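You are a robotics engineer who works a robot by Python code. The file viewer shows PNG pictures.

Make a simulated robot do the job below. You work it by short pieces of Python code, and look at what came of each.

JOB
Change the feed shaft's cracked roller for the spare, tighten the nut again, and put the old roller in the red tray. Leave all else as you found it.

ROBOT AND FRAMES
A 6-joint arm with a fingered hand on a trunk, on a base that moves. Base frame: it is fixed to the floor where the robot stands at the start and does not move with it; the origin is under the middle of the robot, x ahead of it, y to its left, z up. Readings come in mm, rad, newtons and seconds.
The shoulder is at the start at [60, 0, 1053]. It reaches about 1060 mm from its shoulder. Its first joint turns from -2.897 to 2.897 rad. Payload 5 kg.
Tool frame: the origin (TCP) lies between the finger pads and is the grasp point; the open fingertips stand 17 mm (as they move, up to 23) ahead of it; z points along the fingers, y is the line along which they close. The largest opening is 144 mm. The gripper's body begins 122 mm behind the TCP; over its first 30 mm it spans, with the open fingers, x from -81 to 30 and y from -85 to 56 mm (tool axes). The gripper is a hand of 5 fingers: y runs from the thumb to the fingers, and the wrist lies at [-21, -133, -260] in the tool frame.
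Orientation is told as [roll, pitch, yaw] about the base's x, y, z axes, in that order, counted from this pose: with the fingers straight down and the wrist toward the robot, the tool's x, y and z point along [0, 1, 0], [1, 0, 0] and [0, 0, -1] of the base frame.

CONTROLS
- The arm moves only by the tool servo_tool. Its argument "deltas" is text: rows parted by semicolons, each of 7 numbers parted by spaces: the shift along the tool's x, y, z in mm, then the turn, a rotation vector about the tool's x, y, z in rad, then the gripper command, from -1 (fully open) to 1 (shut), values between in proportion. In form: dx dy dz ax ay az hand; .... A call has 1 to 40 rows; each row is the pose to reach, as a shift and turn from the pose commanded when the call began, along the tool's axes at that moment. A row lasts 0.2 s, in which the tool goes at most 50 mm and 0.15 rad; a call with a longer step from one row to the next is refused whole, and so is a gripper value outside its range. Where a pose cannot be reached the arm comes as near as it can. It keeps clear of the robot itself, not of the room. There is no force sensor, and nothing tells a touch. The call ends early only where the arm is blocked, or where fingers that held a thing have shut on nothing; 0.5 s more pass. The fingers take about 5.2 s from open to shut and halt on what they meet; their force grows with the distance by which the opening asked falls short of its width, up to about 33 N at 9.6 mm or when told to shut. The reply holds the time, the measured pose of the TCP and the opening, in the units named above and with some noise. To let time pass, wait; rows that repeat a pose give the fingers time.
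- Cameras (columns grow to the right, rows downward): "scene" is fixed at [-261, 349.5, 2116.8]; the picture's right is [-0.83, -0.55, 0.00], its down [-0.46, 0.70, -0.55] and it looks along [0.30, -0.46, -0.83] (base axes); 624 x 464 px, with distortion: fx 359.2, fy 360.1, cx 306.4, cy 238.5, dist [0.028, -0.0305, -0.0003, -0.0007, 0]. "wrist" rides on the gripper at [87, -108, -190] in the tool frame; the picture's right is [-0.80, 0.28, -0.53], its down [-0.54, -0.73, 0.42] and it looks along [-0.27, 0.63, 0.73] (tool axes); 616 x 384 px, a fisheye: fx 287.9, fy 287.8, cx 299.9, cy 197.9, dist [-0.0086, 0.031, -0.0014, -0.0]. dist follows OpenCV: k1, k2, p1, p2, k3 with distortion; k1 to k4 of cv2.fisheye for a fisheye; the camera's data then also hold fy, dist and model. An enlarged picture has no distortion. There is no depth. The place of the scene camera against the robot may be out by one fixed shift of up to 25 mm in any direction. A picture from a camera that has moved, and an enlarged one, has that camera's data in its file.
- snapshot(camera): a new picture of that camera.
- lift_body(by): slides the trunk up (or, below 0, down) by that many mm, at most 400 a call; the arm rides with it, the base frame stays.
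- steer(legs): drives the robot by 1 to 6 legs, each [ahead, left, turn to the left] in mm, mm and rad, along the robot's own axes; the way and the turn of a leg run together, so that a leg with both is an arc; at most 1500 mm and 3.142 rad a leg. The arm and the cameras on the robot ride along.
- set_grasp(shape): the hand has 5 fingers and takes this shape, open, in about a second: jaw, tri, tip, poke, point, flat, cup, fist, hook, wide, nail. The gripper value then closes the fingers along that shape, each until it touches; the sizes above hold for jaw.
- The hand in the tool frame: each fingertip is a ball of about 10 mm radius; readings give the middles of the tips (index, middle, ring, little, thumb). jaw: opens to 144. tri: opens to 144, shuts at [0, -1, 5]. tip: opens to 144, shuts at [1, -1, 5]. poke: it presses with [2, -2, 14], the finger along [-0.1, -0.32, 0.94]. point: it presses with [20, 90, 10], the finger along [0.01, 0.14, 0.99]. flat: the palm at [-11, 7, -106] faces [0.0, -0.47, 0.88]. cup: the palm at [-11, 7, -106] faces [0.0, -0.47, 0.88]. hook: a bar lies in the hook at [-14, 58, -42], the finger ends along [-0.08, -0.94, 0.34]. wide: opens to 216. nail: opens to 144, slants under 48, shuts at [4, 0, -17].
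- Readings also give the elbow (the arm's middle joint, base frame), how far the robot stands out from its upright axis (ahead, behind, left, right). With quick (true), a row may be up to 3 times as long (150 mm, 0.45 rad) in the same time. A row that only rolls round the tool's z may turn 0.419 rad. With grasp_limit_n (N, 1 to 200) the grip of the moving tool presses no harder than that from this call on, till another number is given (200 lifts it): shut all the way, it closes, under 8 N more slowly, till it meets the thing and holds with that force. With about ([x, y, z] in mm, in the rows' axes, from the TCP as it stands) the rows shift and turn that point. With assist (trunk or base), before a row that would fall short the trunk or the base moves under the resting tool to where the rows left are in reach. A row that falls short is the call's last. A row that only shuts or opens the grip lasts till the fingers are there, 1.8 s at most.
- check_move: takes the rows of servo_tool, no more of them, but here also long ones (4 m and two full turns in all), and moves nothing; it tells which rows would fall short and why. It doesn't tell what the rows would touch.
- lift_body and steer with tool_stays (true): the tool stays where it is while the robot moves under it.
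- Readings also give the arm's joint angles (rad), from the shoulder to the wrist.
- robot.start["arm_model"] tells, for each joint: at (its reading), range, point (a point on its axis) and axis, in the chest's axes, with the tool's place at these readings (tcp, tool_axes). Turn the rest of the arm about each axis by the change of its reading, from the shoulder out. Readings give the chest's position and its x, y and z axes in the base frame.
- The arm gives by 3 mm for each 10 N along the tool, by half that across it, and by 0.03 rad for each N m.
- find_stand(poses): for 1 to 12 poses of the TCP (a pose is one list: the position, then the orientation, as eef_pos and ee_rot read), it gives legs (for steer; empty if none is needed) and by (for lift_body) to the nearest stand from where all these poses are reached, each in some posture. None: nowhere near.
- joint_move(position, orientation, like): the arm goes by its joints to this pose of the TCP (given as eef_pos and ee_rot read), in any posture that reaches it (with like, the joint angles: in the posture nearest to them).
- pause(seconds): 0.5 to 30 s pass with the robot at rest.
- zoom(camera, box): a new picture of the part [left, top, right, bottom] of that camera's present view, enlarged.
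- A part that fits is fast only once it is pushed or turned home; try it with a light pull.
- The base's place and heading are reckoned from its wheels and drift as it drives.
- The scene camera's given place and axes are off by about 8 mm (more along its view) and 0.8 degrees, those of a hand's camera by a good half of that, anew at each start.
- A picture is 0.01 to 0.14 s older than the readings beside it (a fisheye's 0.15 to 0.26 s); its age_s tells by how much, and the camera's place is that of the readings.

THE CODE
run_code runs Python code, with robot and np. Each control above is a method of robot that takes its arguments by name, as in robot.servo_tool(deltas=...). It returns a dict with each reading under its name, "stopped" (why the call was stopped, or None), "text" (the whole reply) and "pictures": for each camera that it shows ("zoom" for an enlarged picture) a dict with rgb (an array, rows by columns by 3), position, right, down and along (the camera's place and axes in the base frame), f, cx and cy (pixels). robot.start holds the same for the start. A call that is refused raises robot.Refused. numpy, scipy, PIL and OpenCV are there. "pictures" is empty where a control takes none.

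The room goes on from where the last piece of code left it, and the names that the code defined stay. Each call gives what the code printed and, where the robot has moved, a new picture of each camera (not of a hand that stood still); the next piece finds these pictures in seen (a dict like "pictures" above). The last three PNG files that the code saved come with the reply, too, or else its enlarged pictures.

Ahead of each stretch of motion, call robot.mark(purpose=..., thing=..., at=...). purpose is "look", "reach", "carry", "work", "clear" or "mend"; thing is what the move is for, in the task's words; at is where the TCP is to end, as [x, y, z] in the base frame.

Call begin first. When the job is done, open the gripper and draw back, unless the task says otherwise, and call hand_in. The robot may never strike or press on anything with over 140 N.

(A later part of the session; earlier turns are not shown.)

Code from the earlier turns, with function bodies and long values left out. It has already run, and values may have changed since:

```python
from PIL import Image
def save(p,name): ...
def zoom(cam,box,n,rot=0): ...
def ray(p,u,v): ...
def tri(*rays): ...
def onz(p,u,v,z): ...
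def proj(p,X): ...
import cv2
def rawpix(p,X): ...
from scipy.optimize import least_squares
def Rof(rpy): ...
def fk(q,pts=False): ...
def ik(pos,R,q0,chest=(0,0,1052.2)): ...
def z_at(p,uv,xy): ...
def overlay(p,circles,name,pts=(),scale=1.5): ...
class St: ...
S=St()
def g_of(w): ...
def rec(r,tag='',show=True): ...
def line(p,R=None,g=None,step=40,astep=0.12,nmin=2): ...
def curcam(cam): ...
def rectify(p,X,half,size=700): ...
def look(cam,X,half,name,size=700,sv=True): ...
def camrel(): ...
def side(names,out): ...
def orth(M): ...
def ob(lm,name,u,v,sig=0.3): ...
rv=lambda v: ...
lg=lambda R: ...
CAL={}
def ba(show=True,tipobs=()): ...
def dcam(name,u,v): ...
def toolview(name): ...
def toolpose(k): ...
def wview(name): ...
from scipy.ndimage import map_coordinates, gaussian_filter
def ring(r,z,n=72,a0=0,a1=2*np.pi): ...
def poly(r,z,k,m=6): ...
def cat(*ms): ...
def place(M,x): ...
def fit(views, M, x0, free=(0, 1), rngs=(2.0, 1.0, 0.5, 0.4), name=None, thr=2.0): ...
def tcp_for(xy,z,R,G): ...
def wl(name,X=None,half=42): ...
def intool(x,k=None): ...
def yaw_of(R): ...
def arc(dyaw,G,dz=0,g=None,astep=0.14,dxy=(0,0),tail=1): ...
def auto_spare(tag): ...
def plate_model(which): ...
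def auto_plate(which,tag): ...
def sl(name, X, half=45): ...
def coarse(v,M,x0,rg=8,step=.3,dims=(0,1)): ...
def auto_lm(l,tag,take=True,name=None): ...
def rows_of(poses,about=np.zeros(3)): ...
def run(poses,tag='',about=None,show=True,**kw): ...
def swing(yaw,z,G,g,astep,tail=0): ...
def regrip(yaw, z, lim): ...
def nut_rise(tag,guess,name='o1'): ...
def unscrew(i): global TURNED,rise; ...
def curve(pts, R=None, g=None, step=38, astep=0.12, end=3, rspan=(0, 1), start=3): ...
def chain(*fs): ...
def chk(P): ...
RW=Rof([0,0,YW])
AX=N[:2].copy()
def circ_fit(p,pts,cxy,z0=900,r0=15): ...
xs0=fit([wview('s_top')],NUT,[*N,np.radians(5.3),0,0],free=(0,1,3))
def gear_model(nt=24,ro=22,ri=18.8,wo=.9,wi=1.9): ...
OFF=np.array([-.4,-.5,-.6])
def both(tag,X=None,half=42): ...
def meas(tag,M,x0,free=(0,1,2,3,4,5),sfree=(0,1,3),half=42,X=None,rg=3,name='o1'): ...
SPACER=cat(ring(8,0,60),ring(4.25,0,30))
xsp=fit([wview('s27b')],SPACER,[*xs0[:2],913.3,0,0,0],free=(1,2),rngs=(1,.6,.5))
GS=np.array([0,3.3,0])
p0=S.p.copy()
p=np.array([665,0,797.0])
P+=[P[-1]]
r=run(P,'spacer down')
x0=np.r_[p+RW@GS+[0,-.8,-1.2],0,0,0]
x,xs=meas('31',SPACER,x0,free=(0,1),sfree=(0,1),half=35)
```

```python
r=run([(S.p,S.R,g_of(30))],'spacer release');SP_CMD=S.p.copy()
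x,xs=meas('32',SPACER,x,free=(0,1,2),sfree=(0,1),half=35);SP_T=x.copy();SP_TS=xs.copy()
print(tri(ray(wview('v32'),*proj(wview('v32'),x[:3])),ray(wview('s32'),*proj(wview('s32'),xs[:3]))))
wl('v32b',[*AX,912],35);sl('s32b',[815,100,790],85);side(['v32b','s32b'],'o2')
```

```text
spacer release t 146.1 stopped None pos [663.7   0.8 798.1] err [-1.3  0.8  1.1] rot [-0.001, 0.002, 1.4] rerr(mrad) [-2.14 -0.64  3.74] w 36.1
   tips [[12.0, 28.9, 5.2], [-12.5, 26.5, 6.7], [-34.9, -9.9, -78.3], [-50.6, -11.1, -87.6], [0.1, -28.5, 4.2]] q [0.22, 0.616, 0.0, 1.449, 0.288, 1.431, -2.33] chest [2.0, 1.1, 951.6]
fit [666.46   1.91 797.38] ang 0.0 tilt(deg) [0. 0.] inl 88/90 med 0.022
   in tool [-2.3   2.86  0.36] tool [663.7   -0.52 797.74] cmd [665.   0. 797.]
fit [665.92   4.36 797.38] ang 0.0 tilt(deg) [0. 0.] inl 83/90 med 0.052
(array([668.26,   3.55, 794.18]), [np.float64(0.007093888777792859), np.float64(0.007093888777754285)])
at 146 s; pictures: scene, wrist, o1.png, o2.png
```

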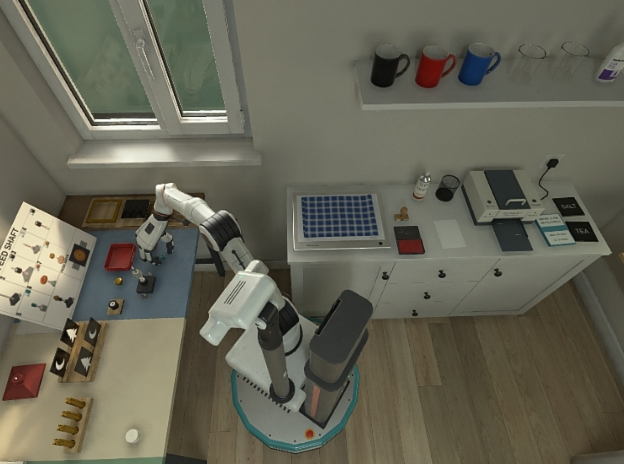

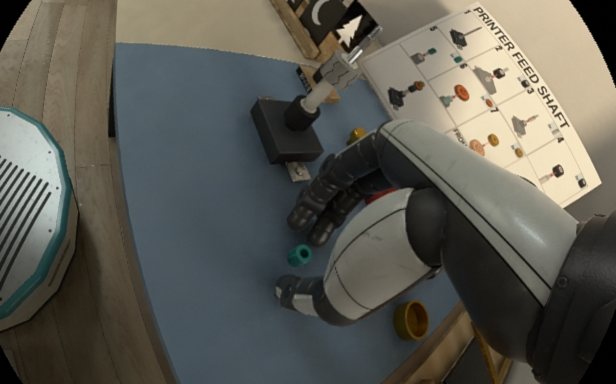

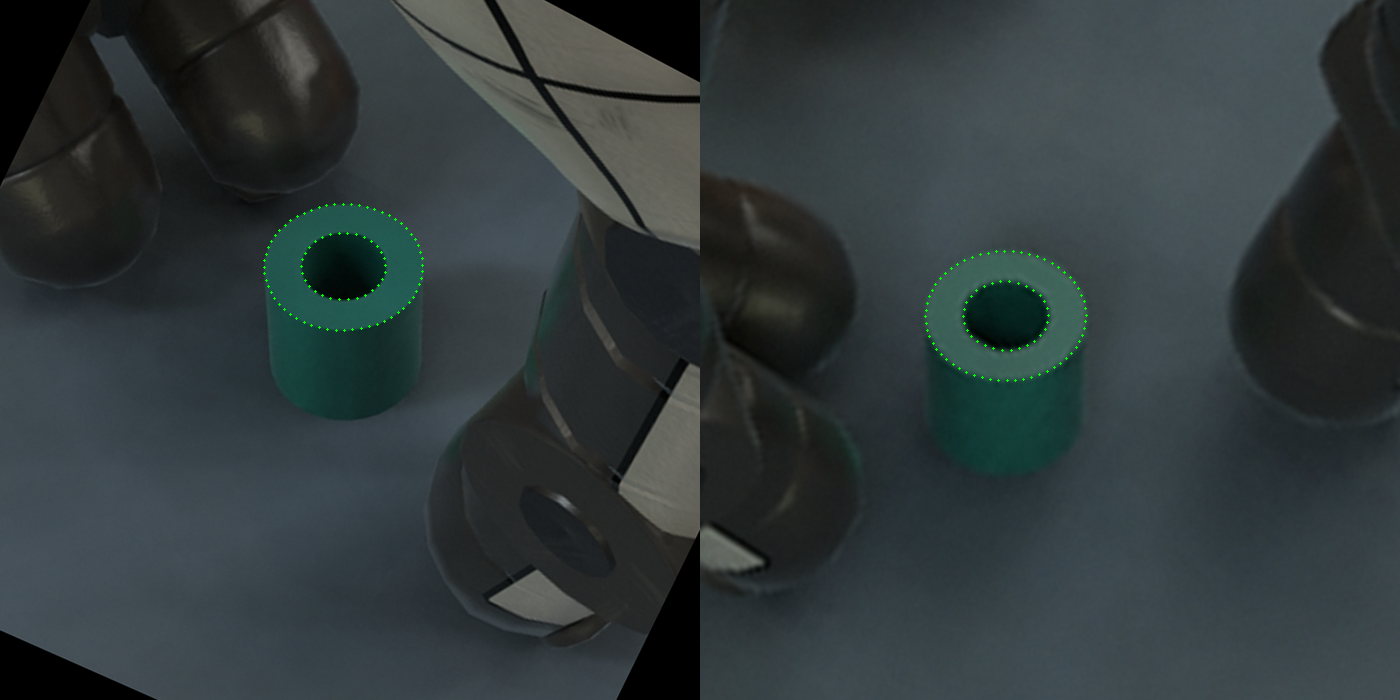

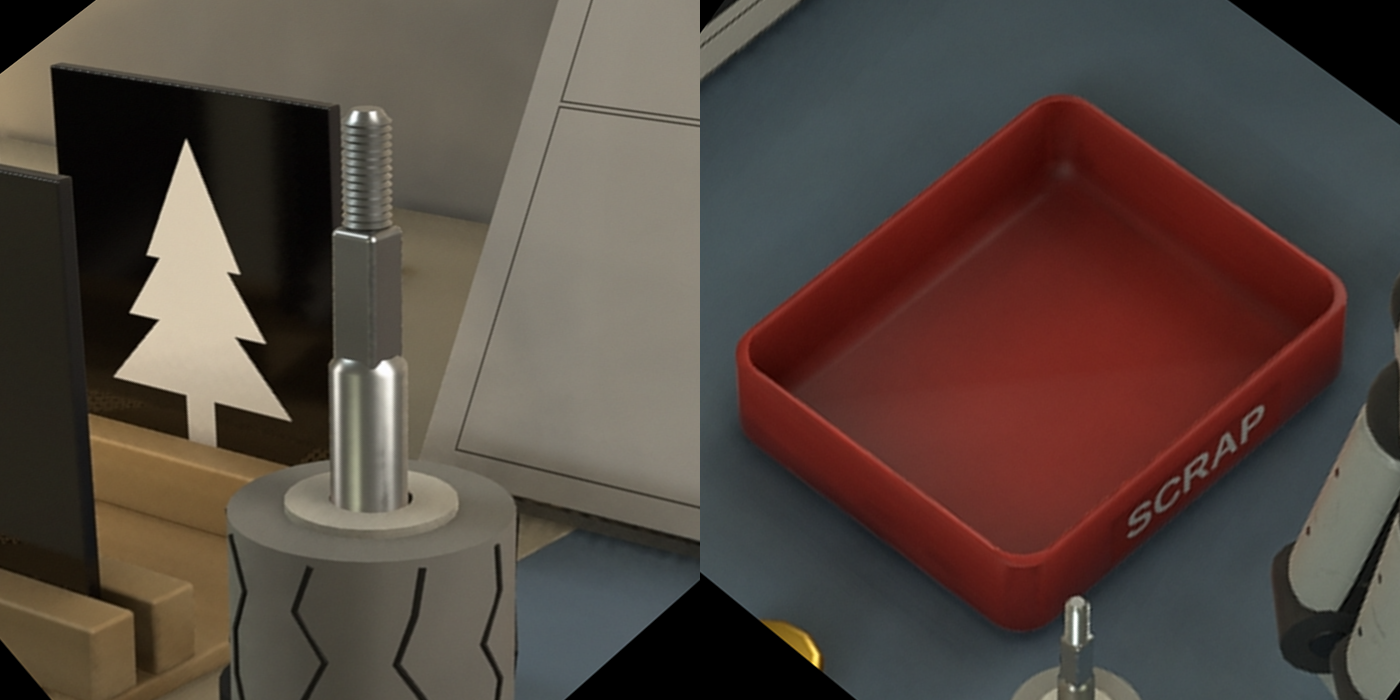

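```python
s=wview('s32b')
b=onz(s,318,632,780);zr=z_at(s,(318,567),b[:2]);print('rim z',zr)
U=np.array([.579,-.815]);V=np.array([.815,.579])
pts=np.array([onz(s,u,v,zr)[:2] for u,v in [(200,222),(510,200),(490,428),(165,460)]]);print((pts-AX)@U,(pts-AX)@V)
tv=((pts-AX)@V)[[0,2]];tu=((pts-AX)@U)[[1,3]];TRAY=AX+U*tu.mean()+V*tv.mean();print(TRAY,np.ptp(tu),np.ptp(tv))
w=wview('v32b');o,d=ray(w,369,430);cxy=(o+d*((AX-o[:2])@d[:2])/(d[:2]@d[:2]))[:2]
print([z_at(w,uv,cxy) for uv in [(367,108),(367,231),(368,360),(371,501)]])
ROLL=cat(ring(4.25,0,24),ring(9,0,48),ring(15,-1,72))
sl('s32c',[*AX,905],35);xr=fit([wview('s32c')],ROLL,[*xs0[:2],897.3,0,0,0],free=(1,2),rngs=(1,.6,.5));XR0=xr.copy()
GR=np.array([0,1.8,0])
p=tcp_for(AX,894,RW,GR)
robot.mark(purpose='reach',thing='cracked roller',at=p.tolist())
P=curve([S.p+[0,0,190],[p[0],p[1],1000],p+[0,0,50],p],RW,g_of(44),end=5);P+=[P[-1]];chk(P)
r=run(P,'at roller')
x,xs=meas('33',ROLL,xr,free=(0,1,2),sfree=(0,1),half=42)
```

```text
rim z 805.2158937635652
[131.23 188.21 132.12  72.16] [179.75 129.51  84.92 134.45]
[810.01 103.61] 116.05612143960425 94.8240925871356
[np.float64(939.2682687464817), np.float64(926.6671066883493), np.float64(913.0227579625772), np.float64(897.5813035651391)]
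fit [627.13 133.04 897.78] ang 0.0 tilt(deg) [0. 0.] inl 103/144 med 0.053
16 every row is in reach
at roller t 149.5 stopped None pos [628.3 132.7 892.9] err [ 1.43  0.88 -1.7 ] rot [-0.001, -0.003, 1.399] rerr(mrad) [ 2.78 -1.5   2.74] w 45.4
   tips [[11.7, 32.0, 5.5], [-13.0, 32.2, 6.3], [-34.9, -9.9, -78.3], [-51.7, -12.0, -87.6], [-0.7, -33.4, 5.1]] q [0.007, 0.38, 0.0, 1.56, 0.304, 1.395, -2.073] chest [2.1, 1.5, 951.5]
fit [627.24 133.12 897.03] ang 0.0 tilt(deg) [0. 0.] inl 101/144 med 0.038
   in tool [ 0.37  1.01 -4.57] tool [627.44 132.07 892.45] cmd [626.87 131.82 894.6 ]
fit [627.71 132.92 897.03] ang 0.0 tilt(deg) [0. 0.] inl 101/144 med 0.071
at 150 s; pictures: scene, wrist, o1.png
```

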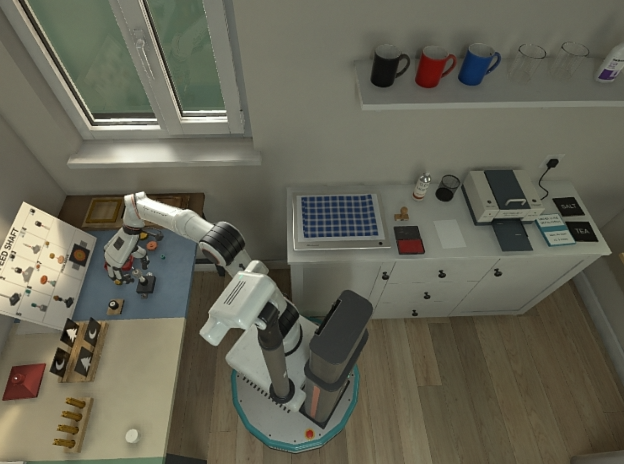

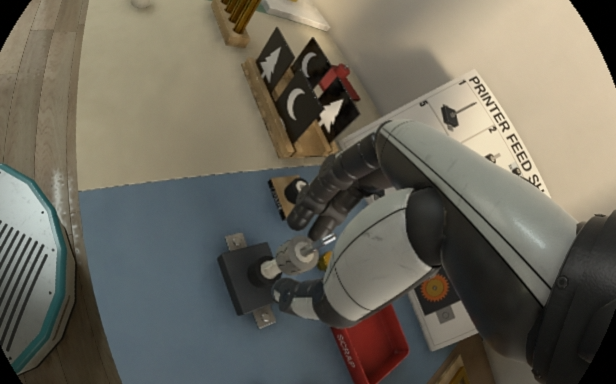

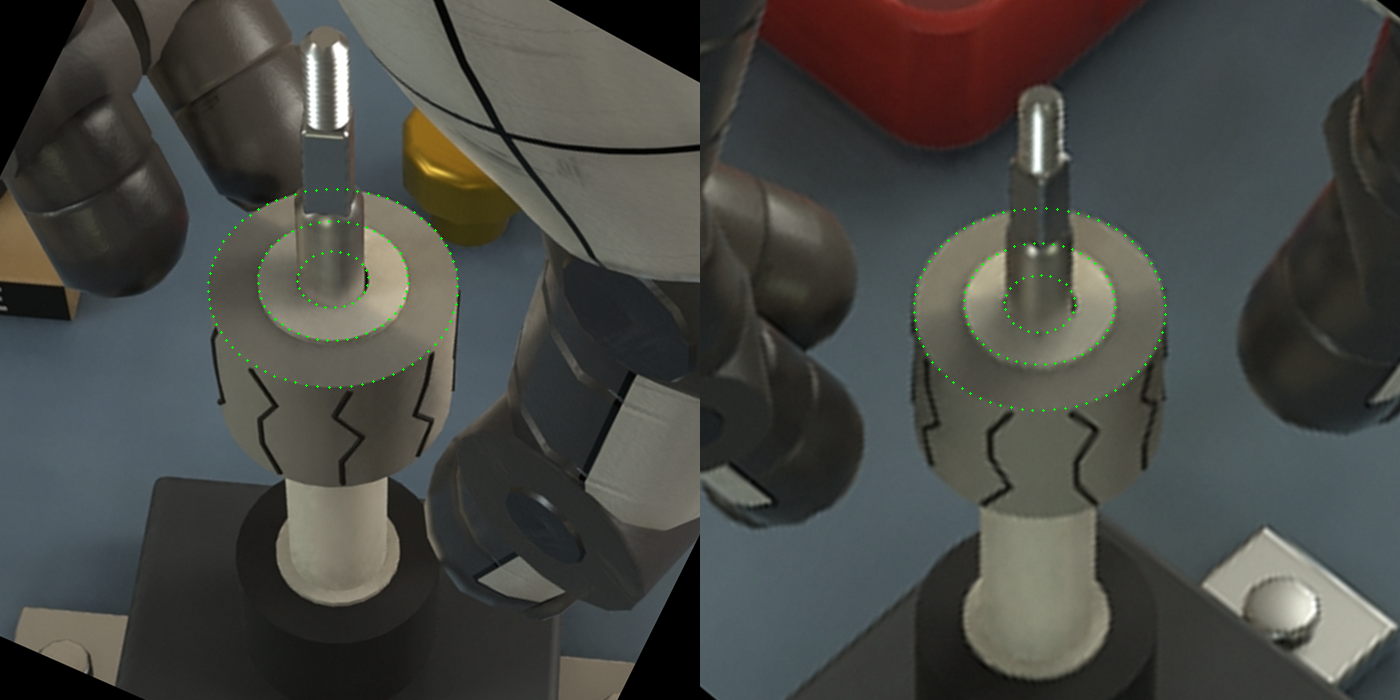

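```python
p=S.p+[0,-.4,.8]
r=run([(p,S.R,g_of(36)),(p,S.R,1.0)],'grip roller',grasp_limit_n=10)
RO_ON=S.p.copy()
x,xs=meas('34',ROLL,xr,free=(0,1,2),sfree=(0,1),half=42)
assert 15<r['width']<32
tp_=np.r_[TRAY-10*U-2*V,803.5]
robot.mark(purpose='carry',thing='cracked roller',at=tp_.tolist())
p0=S.p.copy()
r=run([(p0+[0,0,d],S.R,1.0) for d in (1.5,5,11,19,29,41,54,67,78,84,86,86)],'lift roller')
x2,xs2=meas('35',ROLL,x+[0,0,86,0,0,0],sfree=(0,1),half=50,X=S.p+[0,0,-25],name='o2')
RT=Rof([0,0,np.radians(70)])
P=curve([[700,128,985],[tp_[0],tp_[1],890],tp_],RT,end=5,rspan=(0,.7));P+=[P[-1]];chk(P)
q=np.array(S.last['joint angles'])
for a,b,c in P:
    q,e=ik(a,b,q,(1,1,952));print(a,q,round(e,4))
```

```text
grip roller t 151.8 stopped None pos [626.5 131.7 894.9] err [-0.37  0.28 -0.5 ] rot [-0.001, -0.003, 1.399] rerr(mrad) [ 2.78 -1.5   2.74] w 22.4
   tips [[13.3, 19.6, 6.3], [-13.4, 18.7, 5.3], [-35.2, -10.4, -86.2], [-50.6, -10.2, -93.2], [0.4, -23.1, 3.9]] q [0.007, 0.379, 0.0, 1.56, 0.302, 1.396, -2.073] chest [2.1, 1.6, 951.5]
fit [626.64 132.59 898.27] ang 0.0 tilt(deg) [0. 0.] inl 89/144 med 0.043
   in tool [ 0.32  0.93 -3.93] tool [626.8  131.62 894.34] cmd [626.87 131.42 895.4 ]
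fit [626.82 132.83 898.27] ang 0.0 tilt(deg) [0. 0.] inl 88/144 med 0.056
lift roller t 154.4 stopped None pos [625.9 131.7 979.8] err [-0.97  0.28 -1.6 ] rot [-0.003, -0.003, 1.399] rerr(mrad) [ 2.44 -3.47  2.73] w 22.1
   tips [[11.7, 18.7, 6.2], [-13.4, 18.7, 5.3], [-35.9, -7.1, -92.8], [-51.7, -7.8, -98.9], [0.4, -23.1, 3.9]] q [0.009, 0.332, 0.0, 1.412, 0.188, 1.588, -2.019] chest [2.0, 1.5, 951.5]
fit [625.82 132.12 984.18] ang -1.4 tilt(deg) [-0.71 -0.13] inl 119/144 med 0.022
   in tool [ 0.31  0.8  -4.23] tool [626.   131.28 979.95] cmd [626.87 131.42 981.4 ]
fit [626.78 131.64 984.18] ang -1.4 tilt(deg) [-0.71 -0.13] inl 135/144 med 0.043
14 every row is in reach
[631.28 131.2  981.57] [ 0.01  0.35  0.    1.39  0.18  1.59 -2.01] 0.0
[643.76 130.54 981.54] [ 0.01  0.38  0.    1.35  0.18  1.6  -2.  ] 0.0
[666.55 129.06 979.34] [ 0.01  0.44  0.    1.26  0.17  1.61 -1.97] 0.0
[700.45 126.09 970.  ] [ 0.02  0.55  0.    1.13  0.16  1.61 -1.94] 0.0
[731.39 122.36 953.45] [ 0.02  0.64  0.    1.02  0.16  1.61 -1.9 ] 0.0
[758.11 118.15 930.78] [ 0.02  0.74  0.    0.93  0.17  1.59 -1.87] 0.0
[779.12 114.58 902.68] [ 0.03  0.81  0.    0.87  0.18  1.55 -1.84] 0.0
[793.19 112.2  870.41] [ 0.03  0.87  0.    0.84  0.21  1.5  -1.84] 0.0
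[799.39 111.15 844.28] [ 0.03  0.91  0.    0.84  0.23  1.47 -1.85] 0.0
[801.74 110.75 825.19] [ 0.03  0.93  0.    0.85  0.25  1.44 -1.86] 0.0
[802.44 110.63 812.71] [ 0.03  0.94  0.    0.87  0.26  1.41 -1.86] 0.0
[802.58 110.6  805.91] [ 0.03  0.94  0.    0.87  0.27  1.4  -1.87] 0.0
[802.59 110.6  803.5 ] [ 0.03  0.95  0.    0.88  0.27  1.4  -1.87] 0.0
[802.59 110.6  803.5 ] [ 0.03  0.95  0.    0.88  0.27  1.4  -1.87] 0.0
at 154 s; pictures: scene, wrist, o1.png, o2.png
```

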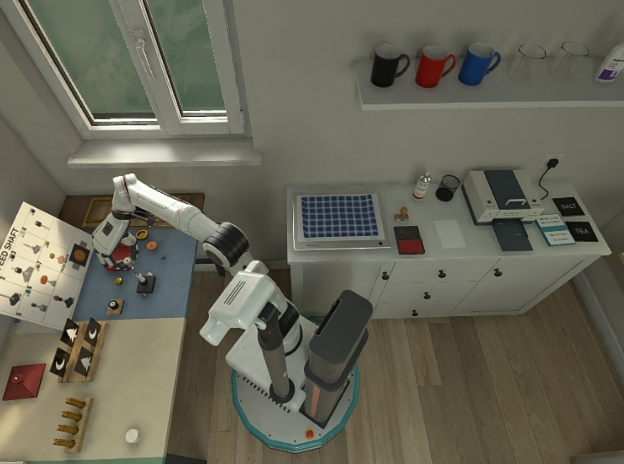

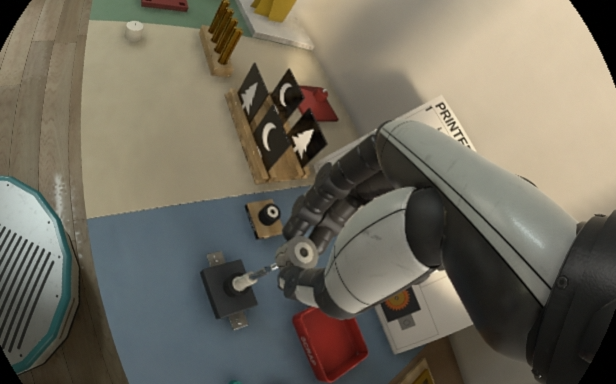

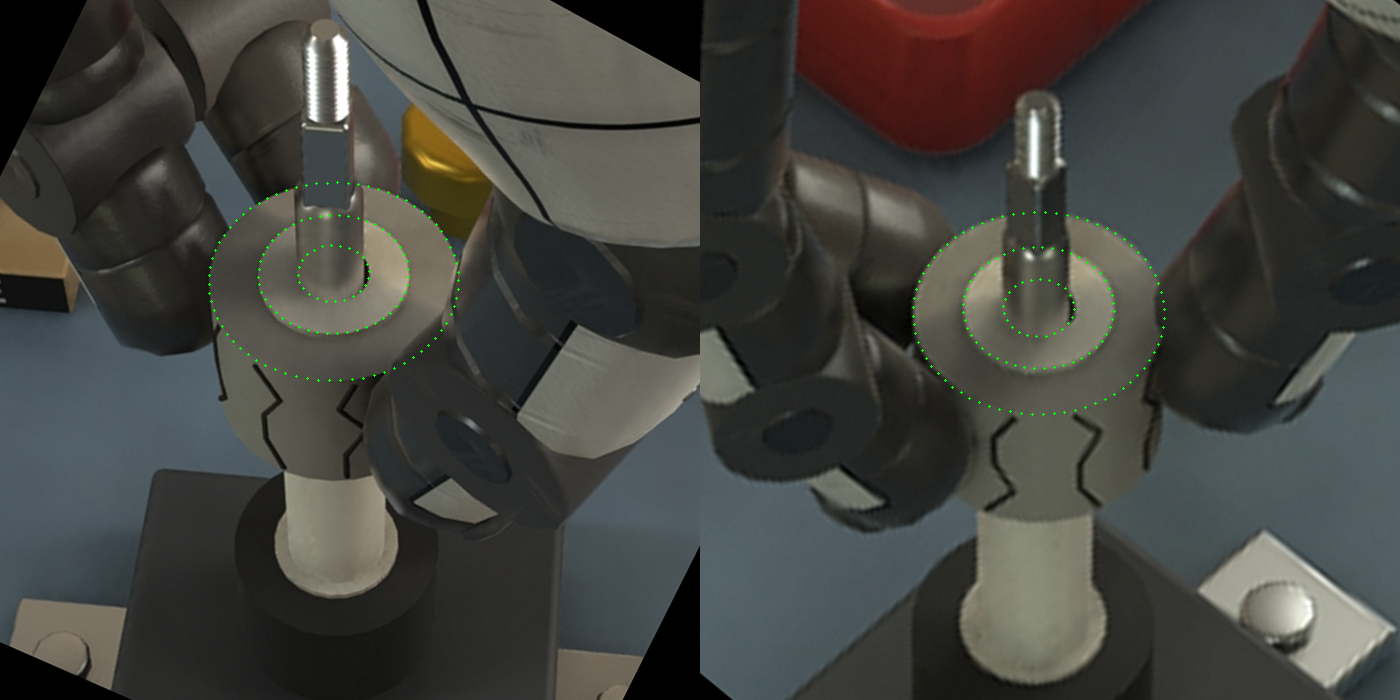

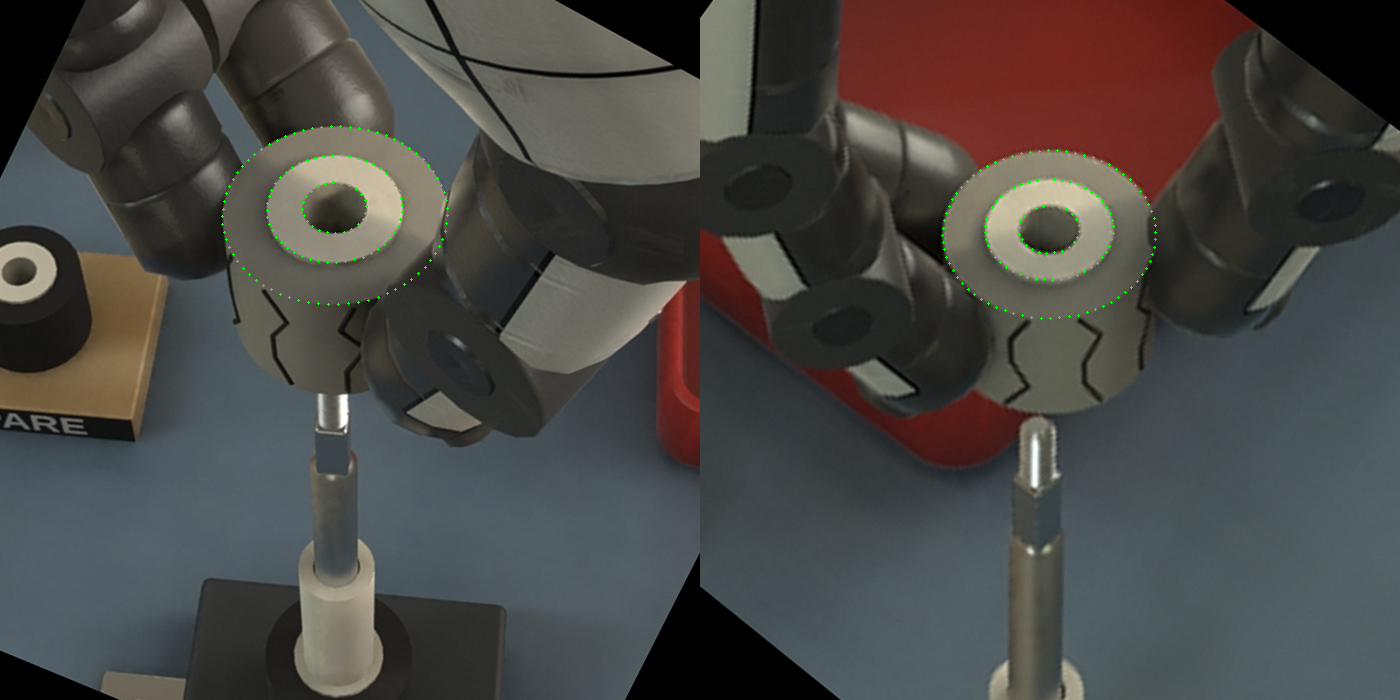

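```python
r=run(P,'roller in tray')
x0=np.r_[S.p+[0,1,3.5],0,0,0];x,xs=meas('36',ROLL,x0,free=(0,1,2),sfree=(0,1),half=75,rg=4)
```

```text
roller in tray t 157.3 stopped None pos [803.  109.7 803.7] err [ 0.41 -0.9   0.2 ] rot [-0.001, 0.001, 1.222] rerr(mrad) [-1.28 -0.6   0.27] w 21.8
   tips [[11.7, 18.7, 6.2], [-13.4, 18.7, 5.3], [-35.9, -7.1, -92.8], [-51.7, -7.8, -98.9], [0.2, -22.5, 3.3]] q [0.031, 0.942, 0.0, 0.878, 0.267, 1.398, -1.869] chest [2.4, 1.4, 951.6]
fit [802.21 109.11 808.44] ang 0.0 tilt(deg) [0. 0.] inl 120/144 med 0.028
   in tool [ 0.45  0.31 -4.73] tool [802.53 108.67 803.71] cmd [802.59 110.6  803.5 ]
fit [801.83 110.81 808.44] ang 0.0 tilt(deg) [0. 0.] inl 135/144 med 0.034
at 157 s; pictures: scene, wrist, o1.png
```

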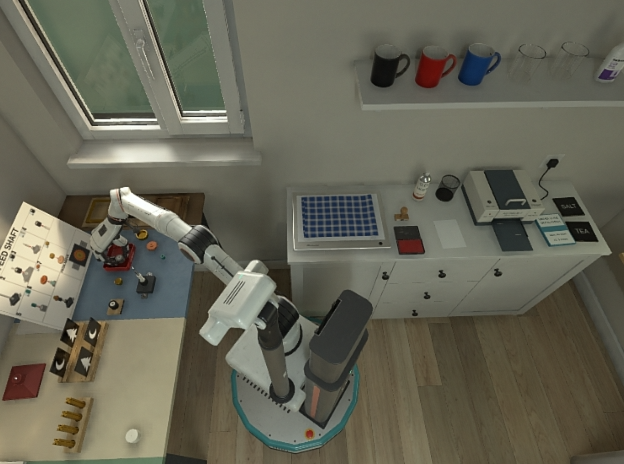

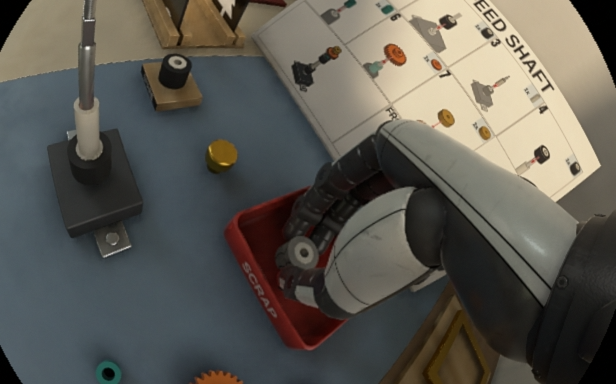

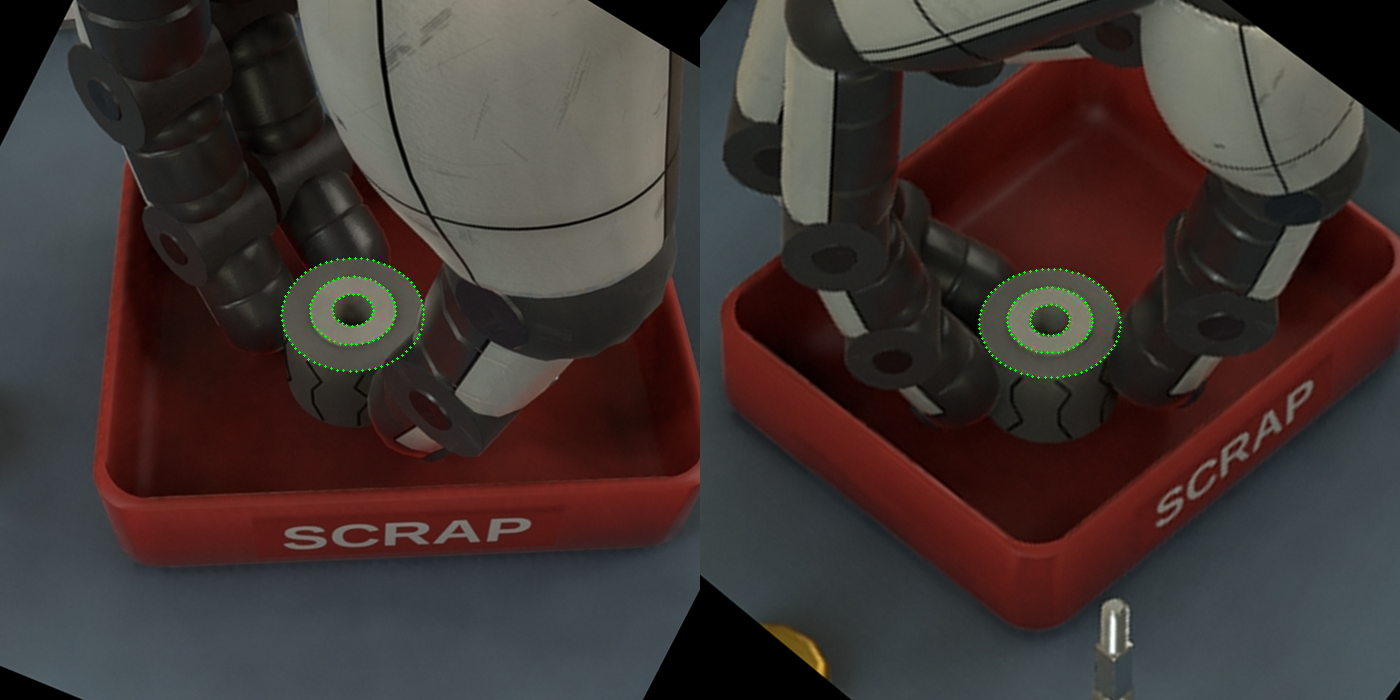

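```python
p=S.p+[0,0,-1.5]
r=run([(p,S.R,1.0),(p,S.R,1.0),(p,S.R,g_of(34))],'roller release')
SPR=CAL['L']['spare'];GR=np.array([.3,1.0,0])
p=tcp_for(SPR[:2],SPR[2]-4,RW,GR)
robot.mark(purpose='reach',thing='spare roller',at=p.tolist())
P=curve([S.p+[0,0,35],S.p+[0,0,80],p+[0,0,75],p+[0,0,30],p],RW,g_of(48),end=5,rspan=(.2,.8));P+=[P[-1]]
P=[(a,b,S.g if i<3 else c) for i,(a,b,c) in enumerate(P)];chk(P)
r=run(P,'at spare')
x,xs=meas('37',ROLL,[*SPR,0,0,0],free=(0,1,2),sfree=(0,1),half=42)
```

```text
roller release t 159.2 stopped None pos [803.  109.3 802. ] err [ 0.41 -1.3   0.  ] rot [-0.001, 0.001, 1.222] rerr(mrad) [-1.28 -0.6   0.27] w 33.3
   tips [[11.9, 26.6, 5.5], [-13.0, 25.1, 4.7], [-35.9, -7.1, -92.8], [-52.9, -7.4, -100.2], [-0.2, -28.3, 3.6]] q [0.031, 0.942, 0.0, 0.881, 0.269, 1.393, -1.871] chest [2.1, -0.8, 951.6]
15 every row is in reach
at spare t 162.3 stopped None pos [658.4 263.3 811. ] err [ 1.36 -0.87 -1.1 ] rot [0.001, -0.001, 1.395] rerr(mrad) [ 1.16  0.81 -1.26] w 45.0
   tips [[12.7, 32.7, 5.2], [-12.4, 34.2, 6.1], [-34.3, -9.8, -79.0], [-50.8, -11.3, -87.1], [0.4, -35.0, 4.8]] q [-0.211, 0.576, 0.0, 1.475, 0.44, 1.131, -1.894] chest [1.8, -0.3, 951.6]
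fit [657.27 264.61 814.56] ang 0.0 tilt(deg) [0. 0.] inl 124/144 med 0.042
   in tool [ 0.78  1.47 -4.19] tool [657.77 263.02 810.37] cmd [657.04 264.17 812.1 ]
fit [656.94 265.07 814.56] ang 0.0 tilt(deg) [0. 0.] inl 119/144 med 0.077
at 162 s; pictures: scene, wrist, o1.png
```

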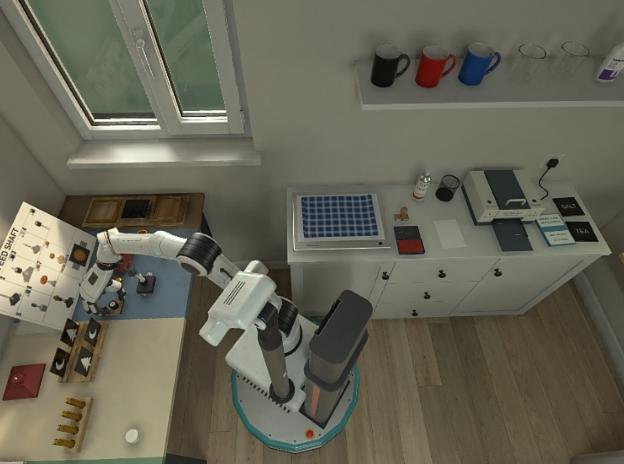

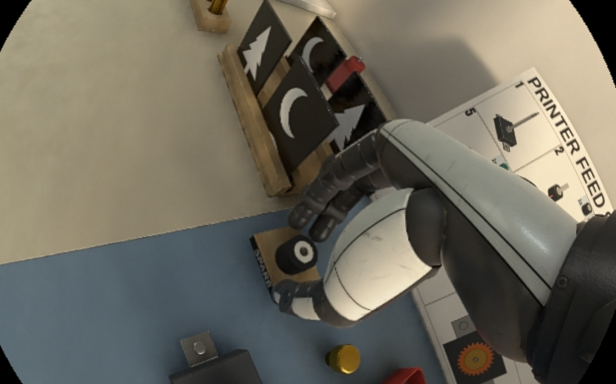

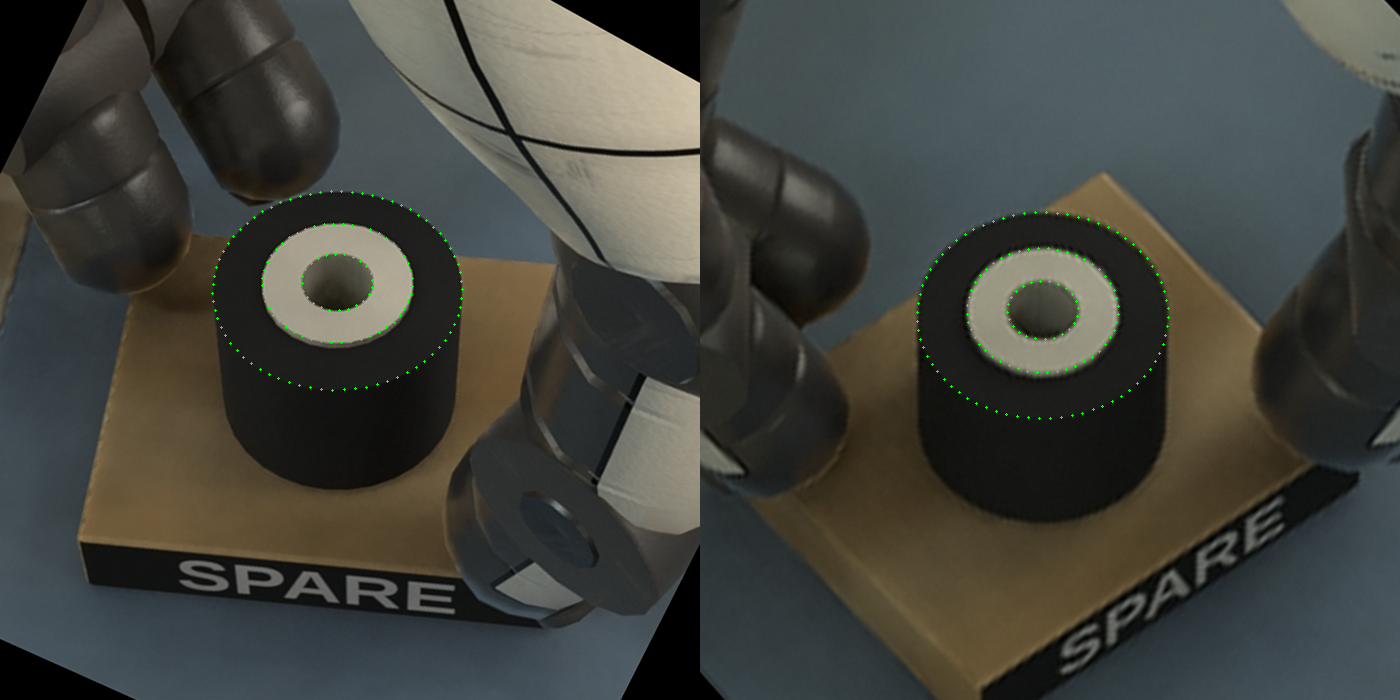

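```python
p=S.p+[-.3,.4,0]
r=run([(p,S.R,g_of(36)),(p,S.R,1.0)],'grip spare',grasp_limit_n=10)
assert 15<r['width']<32
p=tcp_for(AX,967,RW,GR)
robot.mark(purpose='carry',thing='spare roller',at=[p[0],p[1],894])
P=curve([S.p+[0,0,60],S.p+[0,0,185],p+[0,0,30],p],RW,end=4);P+=[P[-1]];chk(P)
r=run(P,'over shaft')
x,xs=meas('38',ROLL,[*AX,971,0,0,0],sfree=(0,1),half=55,X=S.p+[0,0,-30])
AXS=np.array([627.13,133.04])
def lat(v,xy=None):
    d=(AX if xy is None else xy)-v['position'][:2];d/=np.linalg.norm(d);return np.array([d[1],-d[0]])
def sil(v,segs):
    l=lat(v);P=[np.r_[sg*r*l,z] for r,z0,z1 in segs for z in np.arange(z0,z1,.5) for sg in (-1,1)]
    return np.array(P),np.tile([0,0,1.],(len(P),1))
def offset(tag,x,xs,segs=None,axw=None,name='o2'):
    w,s=wview('v'+tag),wview('s'+tag)
    if axw is None:
        M=sil(w,segs);best=None
        axw=fit([w],M,[*AX,0,0,0,0],free=(1,),rngs=(2.5,1,.6,.5),name=name)[:2]
    A=np.array([lat(w),lat(s)]);b=np.array([lat(w)@(x[:2]-axw),lat(s)@(xs[:2]-AXS)])
    e=np.linalg.solve(A,b)
    z=z_at(s,proj(s,xs[:3]),AXS+e)
    print('lateral',b,'OFFSET',e,'z by scene',round(z,2));return e,z
e,z=offset('38',x,xs,[(4,880,911)])
```

```text
grip spare t 164.2 stopped None pos [657.  265.  812.7] err [0.26 0.43 0.6 ] rot [0.001, -0.001, 1.395] rerr(mrad) [ 1.16  0.81 -1.26] w 19.1
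   tips [[12.4, 19.0, 5.7], [-12.4, 19.4, 4.1], [-35.0, -10.4, -84.0], [-50.7, -10.2, -93.5], [-0.9, -23.2, 4.0]] q [-0.211, 0.576, 0.0, 1.475, 0.44, 1.131, -1.892] chest [1.7, -0.3, 951.6]
14 every row is in reach
over shaft t 167.5 stopped None pos [626.8 131.5 967.9] err [-0.5  -1.05  0.3 ] rot [0.001, -0.001, 1.395] rerr(mrad) [ 1.16  0.81 -1.26] w 18.7
   tips [[12.4, 19.0, 5.7], [-12.4, 19.4, 4.1], [-34.9, -5.7, -93.4], [-51.4, -7.4, -100.5], [-0.3, -23.1, 4.7]] q [0.007, 0.337, 0.0, 1.44, 0.204, 1.557, -2.021] chest [1.0, 0.8, 952.6]
fit [ 554.68   67.27 1095.32] ang -33.9 tilt(deg) [ 0.56 -1.78] inl 23/144 med 0.165
   in tool [  58.82  -75.21 -128.42] tool [625.44 131.23 966.83] cmd [627.3  132.55 967.6 ]
numpy/_core/fromnumeric.py:3860: RuntimeWarning: Mean of empty slice.
  return _methods._mean(a, axis=axis, dtype=dtype,
numpy/_core/_methods.py:144: RuntimeWarning: invalid value encountered in scalar divide
  ret = ret.dtype.type(ret / rcount)
fit [ 551.68   64.27 1095.32] ang -33.9 tilt(deg) [ 0.56 -1.78] inl 0/144 med nan
fit [626.78 132.51   0.  ] ang 0.0 tilt(deg) [0. 0.] inl 15/124 med 0.189
lateral [-0.67 83.06] OFFSET [-75.86 -68.68] z by scene 1095.94
at 168 s; pictures: scene, wrist, o1.png, o2.png
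```

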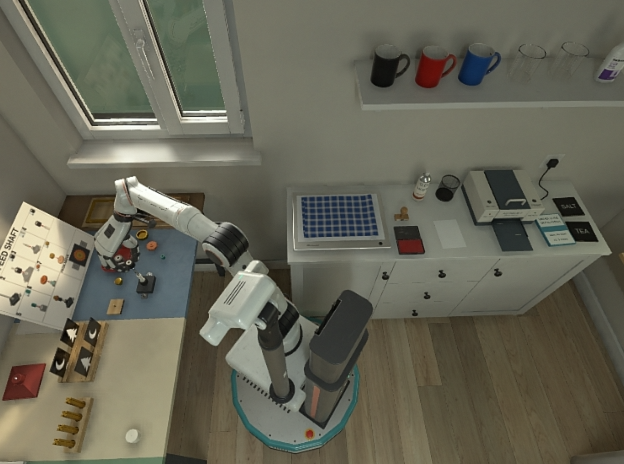

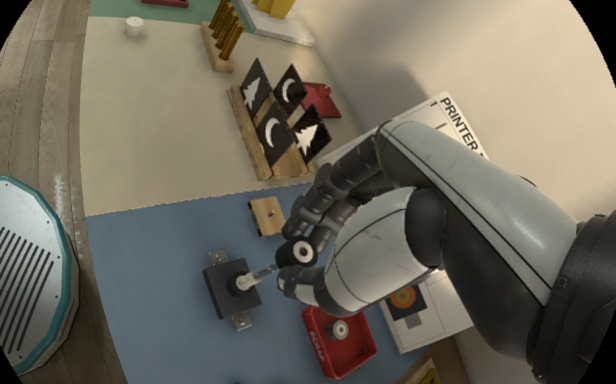

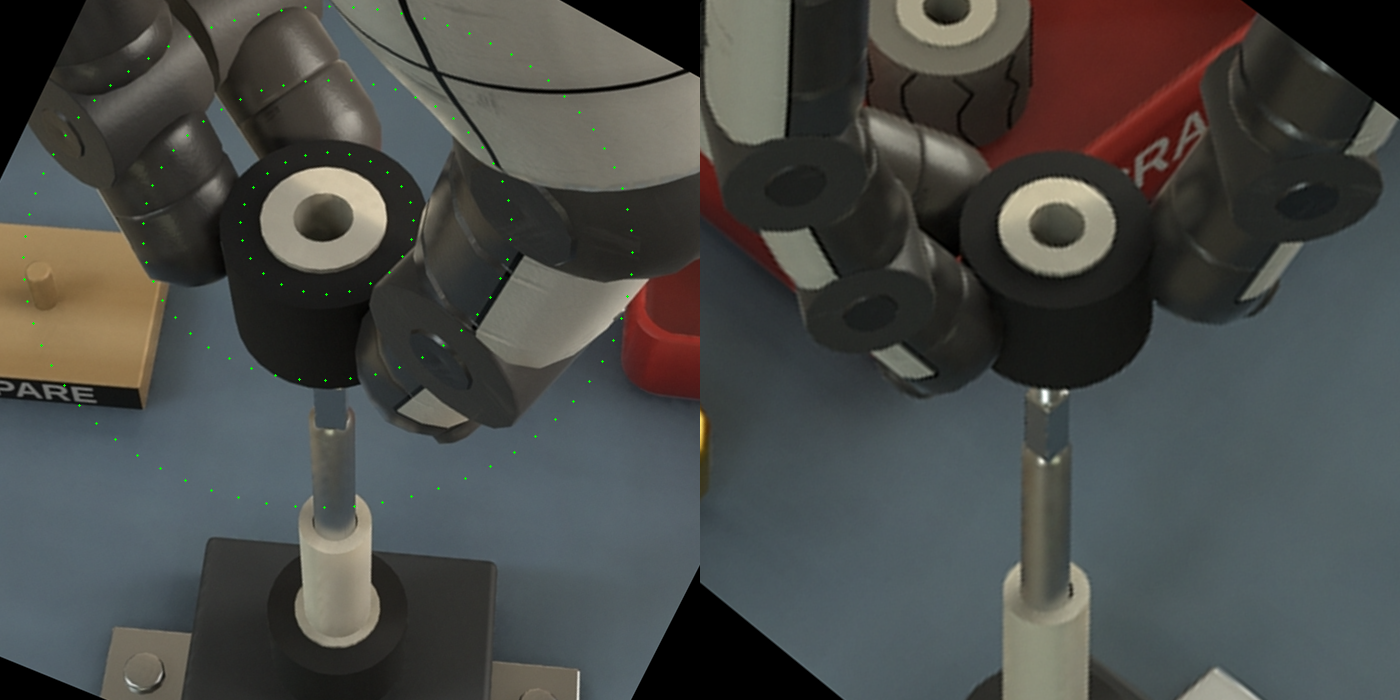

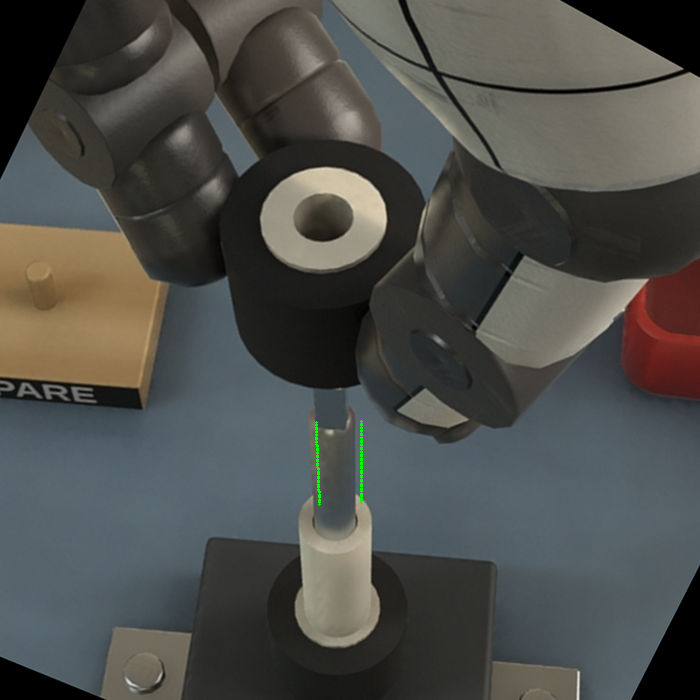

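```python
def fit(views,M,x0,free=(0,1),rngs=(2.0,1.0,.5,.4),name=None,thr=2.0):
    x=np.array(x0,float);free=list(free);Ms=M if isinstance(M,list) else [M]*len(views)
    ims=[gaussian_filter(np.sqrt(v['rgb'].astype(float)*255),(1,1,0)) for v in views]
    wreg=np.array([.02,.02,.02,.3,.3,.3])[free]
    for rg in rngs:
        tg=[]
        for v,im,M in zip(views,ims,Ms):
            P,T=place(M,x)
            uv=proj(v,P);t=proj(v,P+.01*T)-uv;t/=np.linalg.norm(t,axis=1)[:,None];n=np.stack([t[:,1],-t[:,0]],1)
            k=v['f']/np.linalg.norm(P.mean(0)-v['position']);s=np.arange(-rg*k-1,rg*k+1.01,.25)
            Q=uv[:,None]+n[:,None]*s[None,:,None]
            I=np.stack([map_coordinates(im[...,c],[Q[...,1],Q[...,0]],order=1,mode='nearest') for c in range(3)],2)
            G=np.linalg.norm(gaussian_filter(np.gradient(I,.25,axis=1),(0,2,0)),axis=2)
            j=G.argmax(1);ok=(G.max(1)>thr)&(j>1)&(j<len(s)-2)
            tg.append((uv+n*s[j][:,None],n,ok,k))
        xr_=x.copy()
        def f(y):
            xx=xr_.copy();xx[free]+=y
            return np.concatenate([(((proj(v,place(M,xx)[0])-q)*n).sum(1)/k)[ok] for v,M,(q,n,ok,k) in zip(views,Ms,tg)]+[y*wreg])
        sol=least_squares(f,np.zeros(len(free)),loss='cauchy',f_scale=max(.08,rg/6),x_scale=np.array([1,1,1,.05,.05,.05])[free]);x[free]+=sol.x
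    if name:
        out=[]
        for v,M in zip(views,Ms):
            im=v['rgb'].copy()
            for u,w in proj(v,place(M,x)[0]): cv2.circle(im,(int(round(u)),int(round(w))),1,(0,255,0),-1)
            out.append(im)
        Image.fromarray(np.hstack(out)).save(name+'.png')
    print('fit',x[:3],'ang %.1f'%np.degrees(x[3]),'tilt(deg)',np.degrees(x[4:]),'inl %d/%d'%((np.abs(sol.fun)<.2).sum()-len(free),sum(len(M[0]) for M in Ms)),'med %.3f'%np.median(np.abs(sol.fun)))
    return x
def cyl(v,r,z0,z1,xy=None):
    # side lines and the near half of the lower rim, as seen from view v
    d=v['position'][:2]-(AX if xy is None else xy);a=np.arctan2(d[1],d[0]);l=lat(v,xy)
    P=np.array([np.r_[sg*r*l,z] for z in np.arange(z1+1,z0,1.) for sg in (-1,1)])
    return cat((P,np.tile([0,0,1.],(len(P),1))),ring(r,z1,30,a-1.45,a+1.55))
def axis_w(w,segs,name=None):
    M=sil(w,segs);x0=coarse(w,M,[*AX,0,0,0,0],rg=4,step=.15,dims=(1,1))
    return fit([w],M,x0,free=(1,),rngs=(.6,.5),name=name)[:2]
def shifted(v,d):
    q=dict(v);q['position']=v['position']+np.r_[d,0] if len(d)==2 else v['position']+d;return q
def align(tag,top,body,ztop,segs,half=55,dz=-30,ang=None,take=True,tilt=True):
    if take: both(tag,S.p+[0,0,dz],half)
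    w,s=wview('v'+tag),wview('s'+tag)
    w=shifted(w,AX-axis_w(w,segs,'o2'));s=shifted(s,AX-AXS)
    x0=[*AX,ztop,ang or 0,0,0];fa=() if ang is None else (3,)
    xw=fit([w],top,coarse(w,top,x0,4),free=(0,1)+fa,rngs=(1,.6,.4));xs=fit([s],top,coarse(s,top,x0,4),free=(0,1)+fa,rngs=(1,.6,.4))
    e=np.linalg.solve(np.array([lat(w),lat(s)]),[lat(w)@(xw[:2]-AX),lat(s)@(xs[:2]-AX)])
    z=z_at(s,proj(s,xs[:3]),AX+e);zw=z_at(w,proj(w,xw[:3]),AX+e);w=shifted(w,np.array([0,0,z-zw]))
    x=np.r_[AX+e,z,xs[3],0,0]
    Ms=[cat(top,cyl(v,*body)) if body else top for v in (w,s)]
    x=fit([w,s],Ms,x,free=(0,1,2)+fa+((4,5) if tilt else ()),rngs=(1.5,1,.6,.4),name='o1')
    print('TOP OFFSET',x[:2]-AX,'z %.2f'%x[2],'(wrist z %.2f)'%zw,'cmd',S.p);return x
def at_depth(x,d): return x[:3]+rv([x[4],x[5],0])@np.array([0,0,-d])
x=align('38',ROLL,(15,-1,-23),971,[(4,880,911)],take=False)
print('bottom',at_depth(x,24)-np.r_[AX,0])
```

```text
fit [626.78 134.13   0.  ] ang 0.0 tilt(deg) [0. 0.] inl 120/124 med 0.045
fit [624.73 131.68 971.  ] ang 0.0 tilt(deg) [0. 0.] inl 85/144 med 0.119
fit [625.81 131.86 971.  ] ang 0.0 tilt(deg) [0. 0.] inl 81/144 med 0.079
fit [624.73 132.11 972.06] ang 0.0 tilt(deg) [-0.54 -2.47] inl 275/432 med 0.091
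TOP OFFSET [-2.05 -0.98] z 972.06 (wrist z 970.34) cmd [627.3  132.55 967.6 ]
bottom [ -1.01  -1.21 948.08]
at 168 s; pictures: o2.png, o1.png
```

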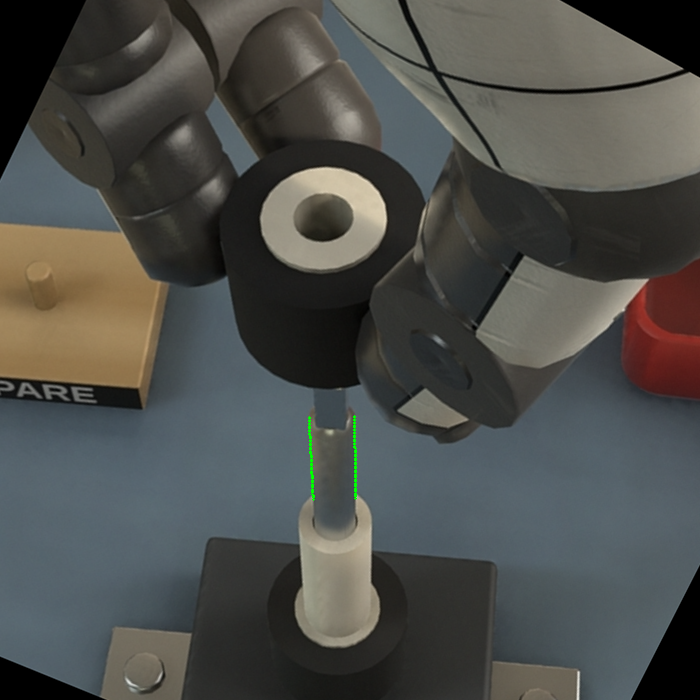

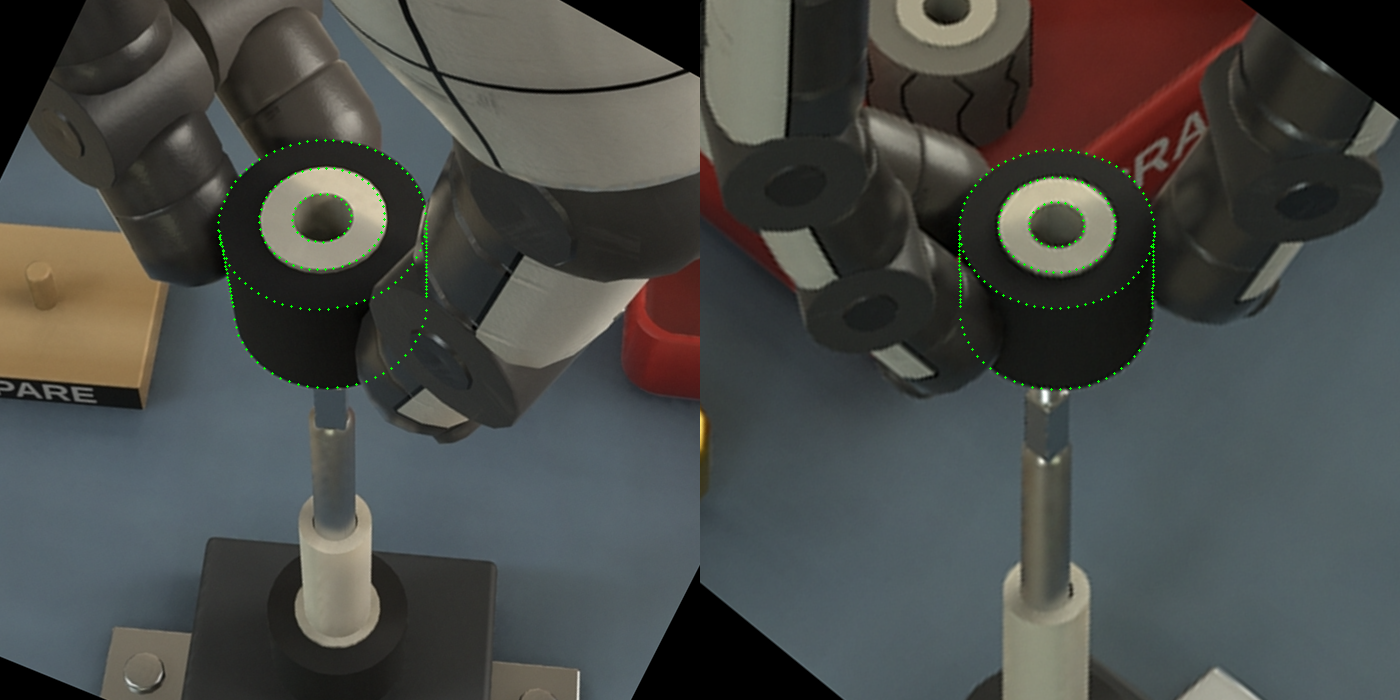

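```python
def corrected(x,kt=1.0,dyaw=0):
    # hand pose that makes the held part upright and puts its axis on the shaft's
    C=rv([0,0,dyaw])@rv([-x[4]*kt,-x[5]*kt,0]);top=x[:3]-OFF
    return np.r_[AX-OFF[:2],top[2]]+C@(S.p-top),C@S.R
p,R=corrected(x);print(p-S.p)
P=[((p+S.p)/2+[0,0,-1],rv(lg(R@S.R.T)/2)@S.R,1.0)]+[(p+[0,0,-d],R,1.0) for d in (3,6,10,14,17,18,18)]
r=run(P,'on thread')
x=align('39',ROLL,(15,-1,-23),954,[(4,880,900),(7,850,872)],dz=-35,half=60)
print('bottom',at_depth(x,24)-np.r_[AX,0])
```

```text
[ 1.83  1.03 -0.09]
on thread t 169.2 stopped None pos [629.2 133.3 948.7] err [ 0.07 -0.28 -0.81] rot [0.046, 0.001, 1.395] rerr(mrad) [-2.42  2.29 -1.22] w 18.7
   tips [[12.4, 19.0, 5.7], [-12.5, 19.2, 5.5], [-34.9, -5.7, -93.4], [-51.4, -7.4, -100.5], [0.7, -22.7, 4.8]] q [0.007, 0.384, 0.0, 1.421, 0.202, 1.574, -2.019] chest [1.1, 0.8, 952.6]
fit [626.78 134.33   0.  ] ang 0.0 tilt(deg) [0. 0.] inl 148/168 med 0.047
fit [627.16 132.67 954.  ] ang 0.0 tilt(deg) [0. 0.] inl 100/144 med 0.089
fit [626.92 133.73 954.  ] ang 0.0 tilt(deg) [0. 0.] inl 114/144 med 0.060
fit [627.88 133.54 952.76] ang 0.0 tilt(deg) [-0.18 -0.14] inl 290/432 med 0.064
TOP OFFSET [1.1  0.46] z 952.76 (wrist z 952.38) cmd [629.13 133.58 949.51]
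bottom [  1.16   0.38 928.76]
at 169 s; pictures: scene, wrist, o2.png, o1.png
```

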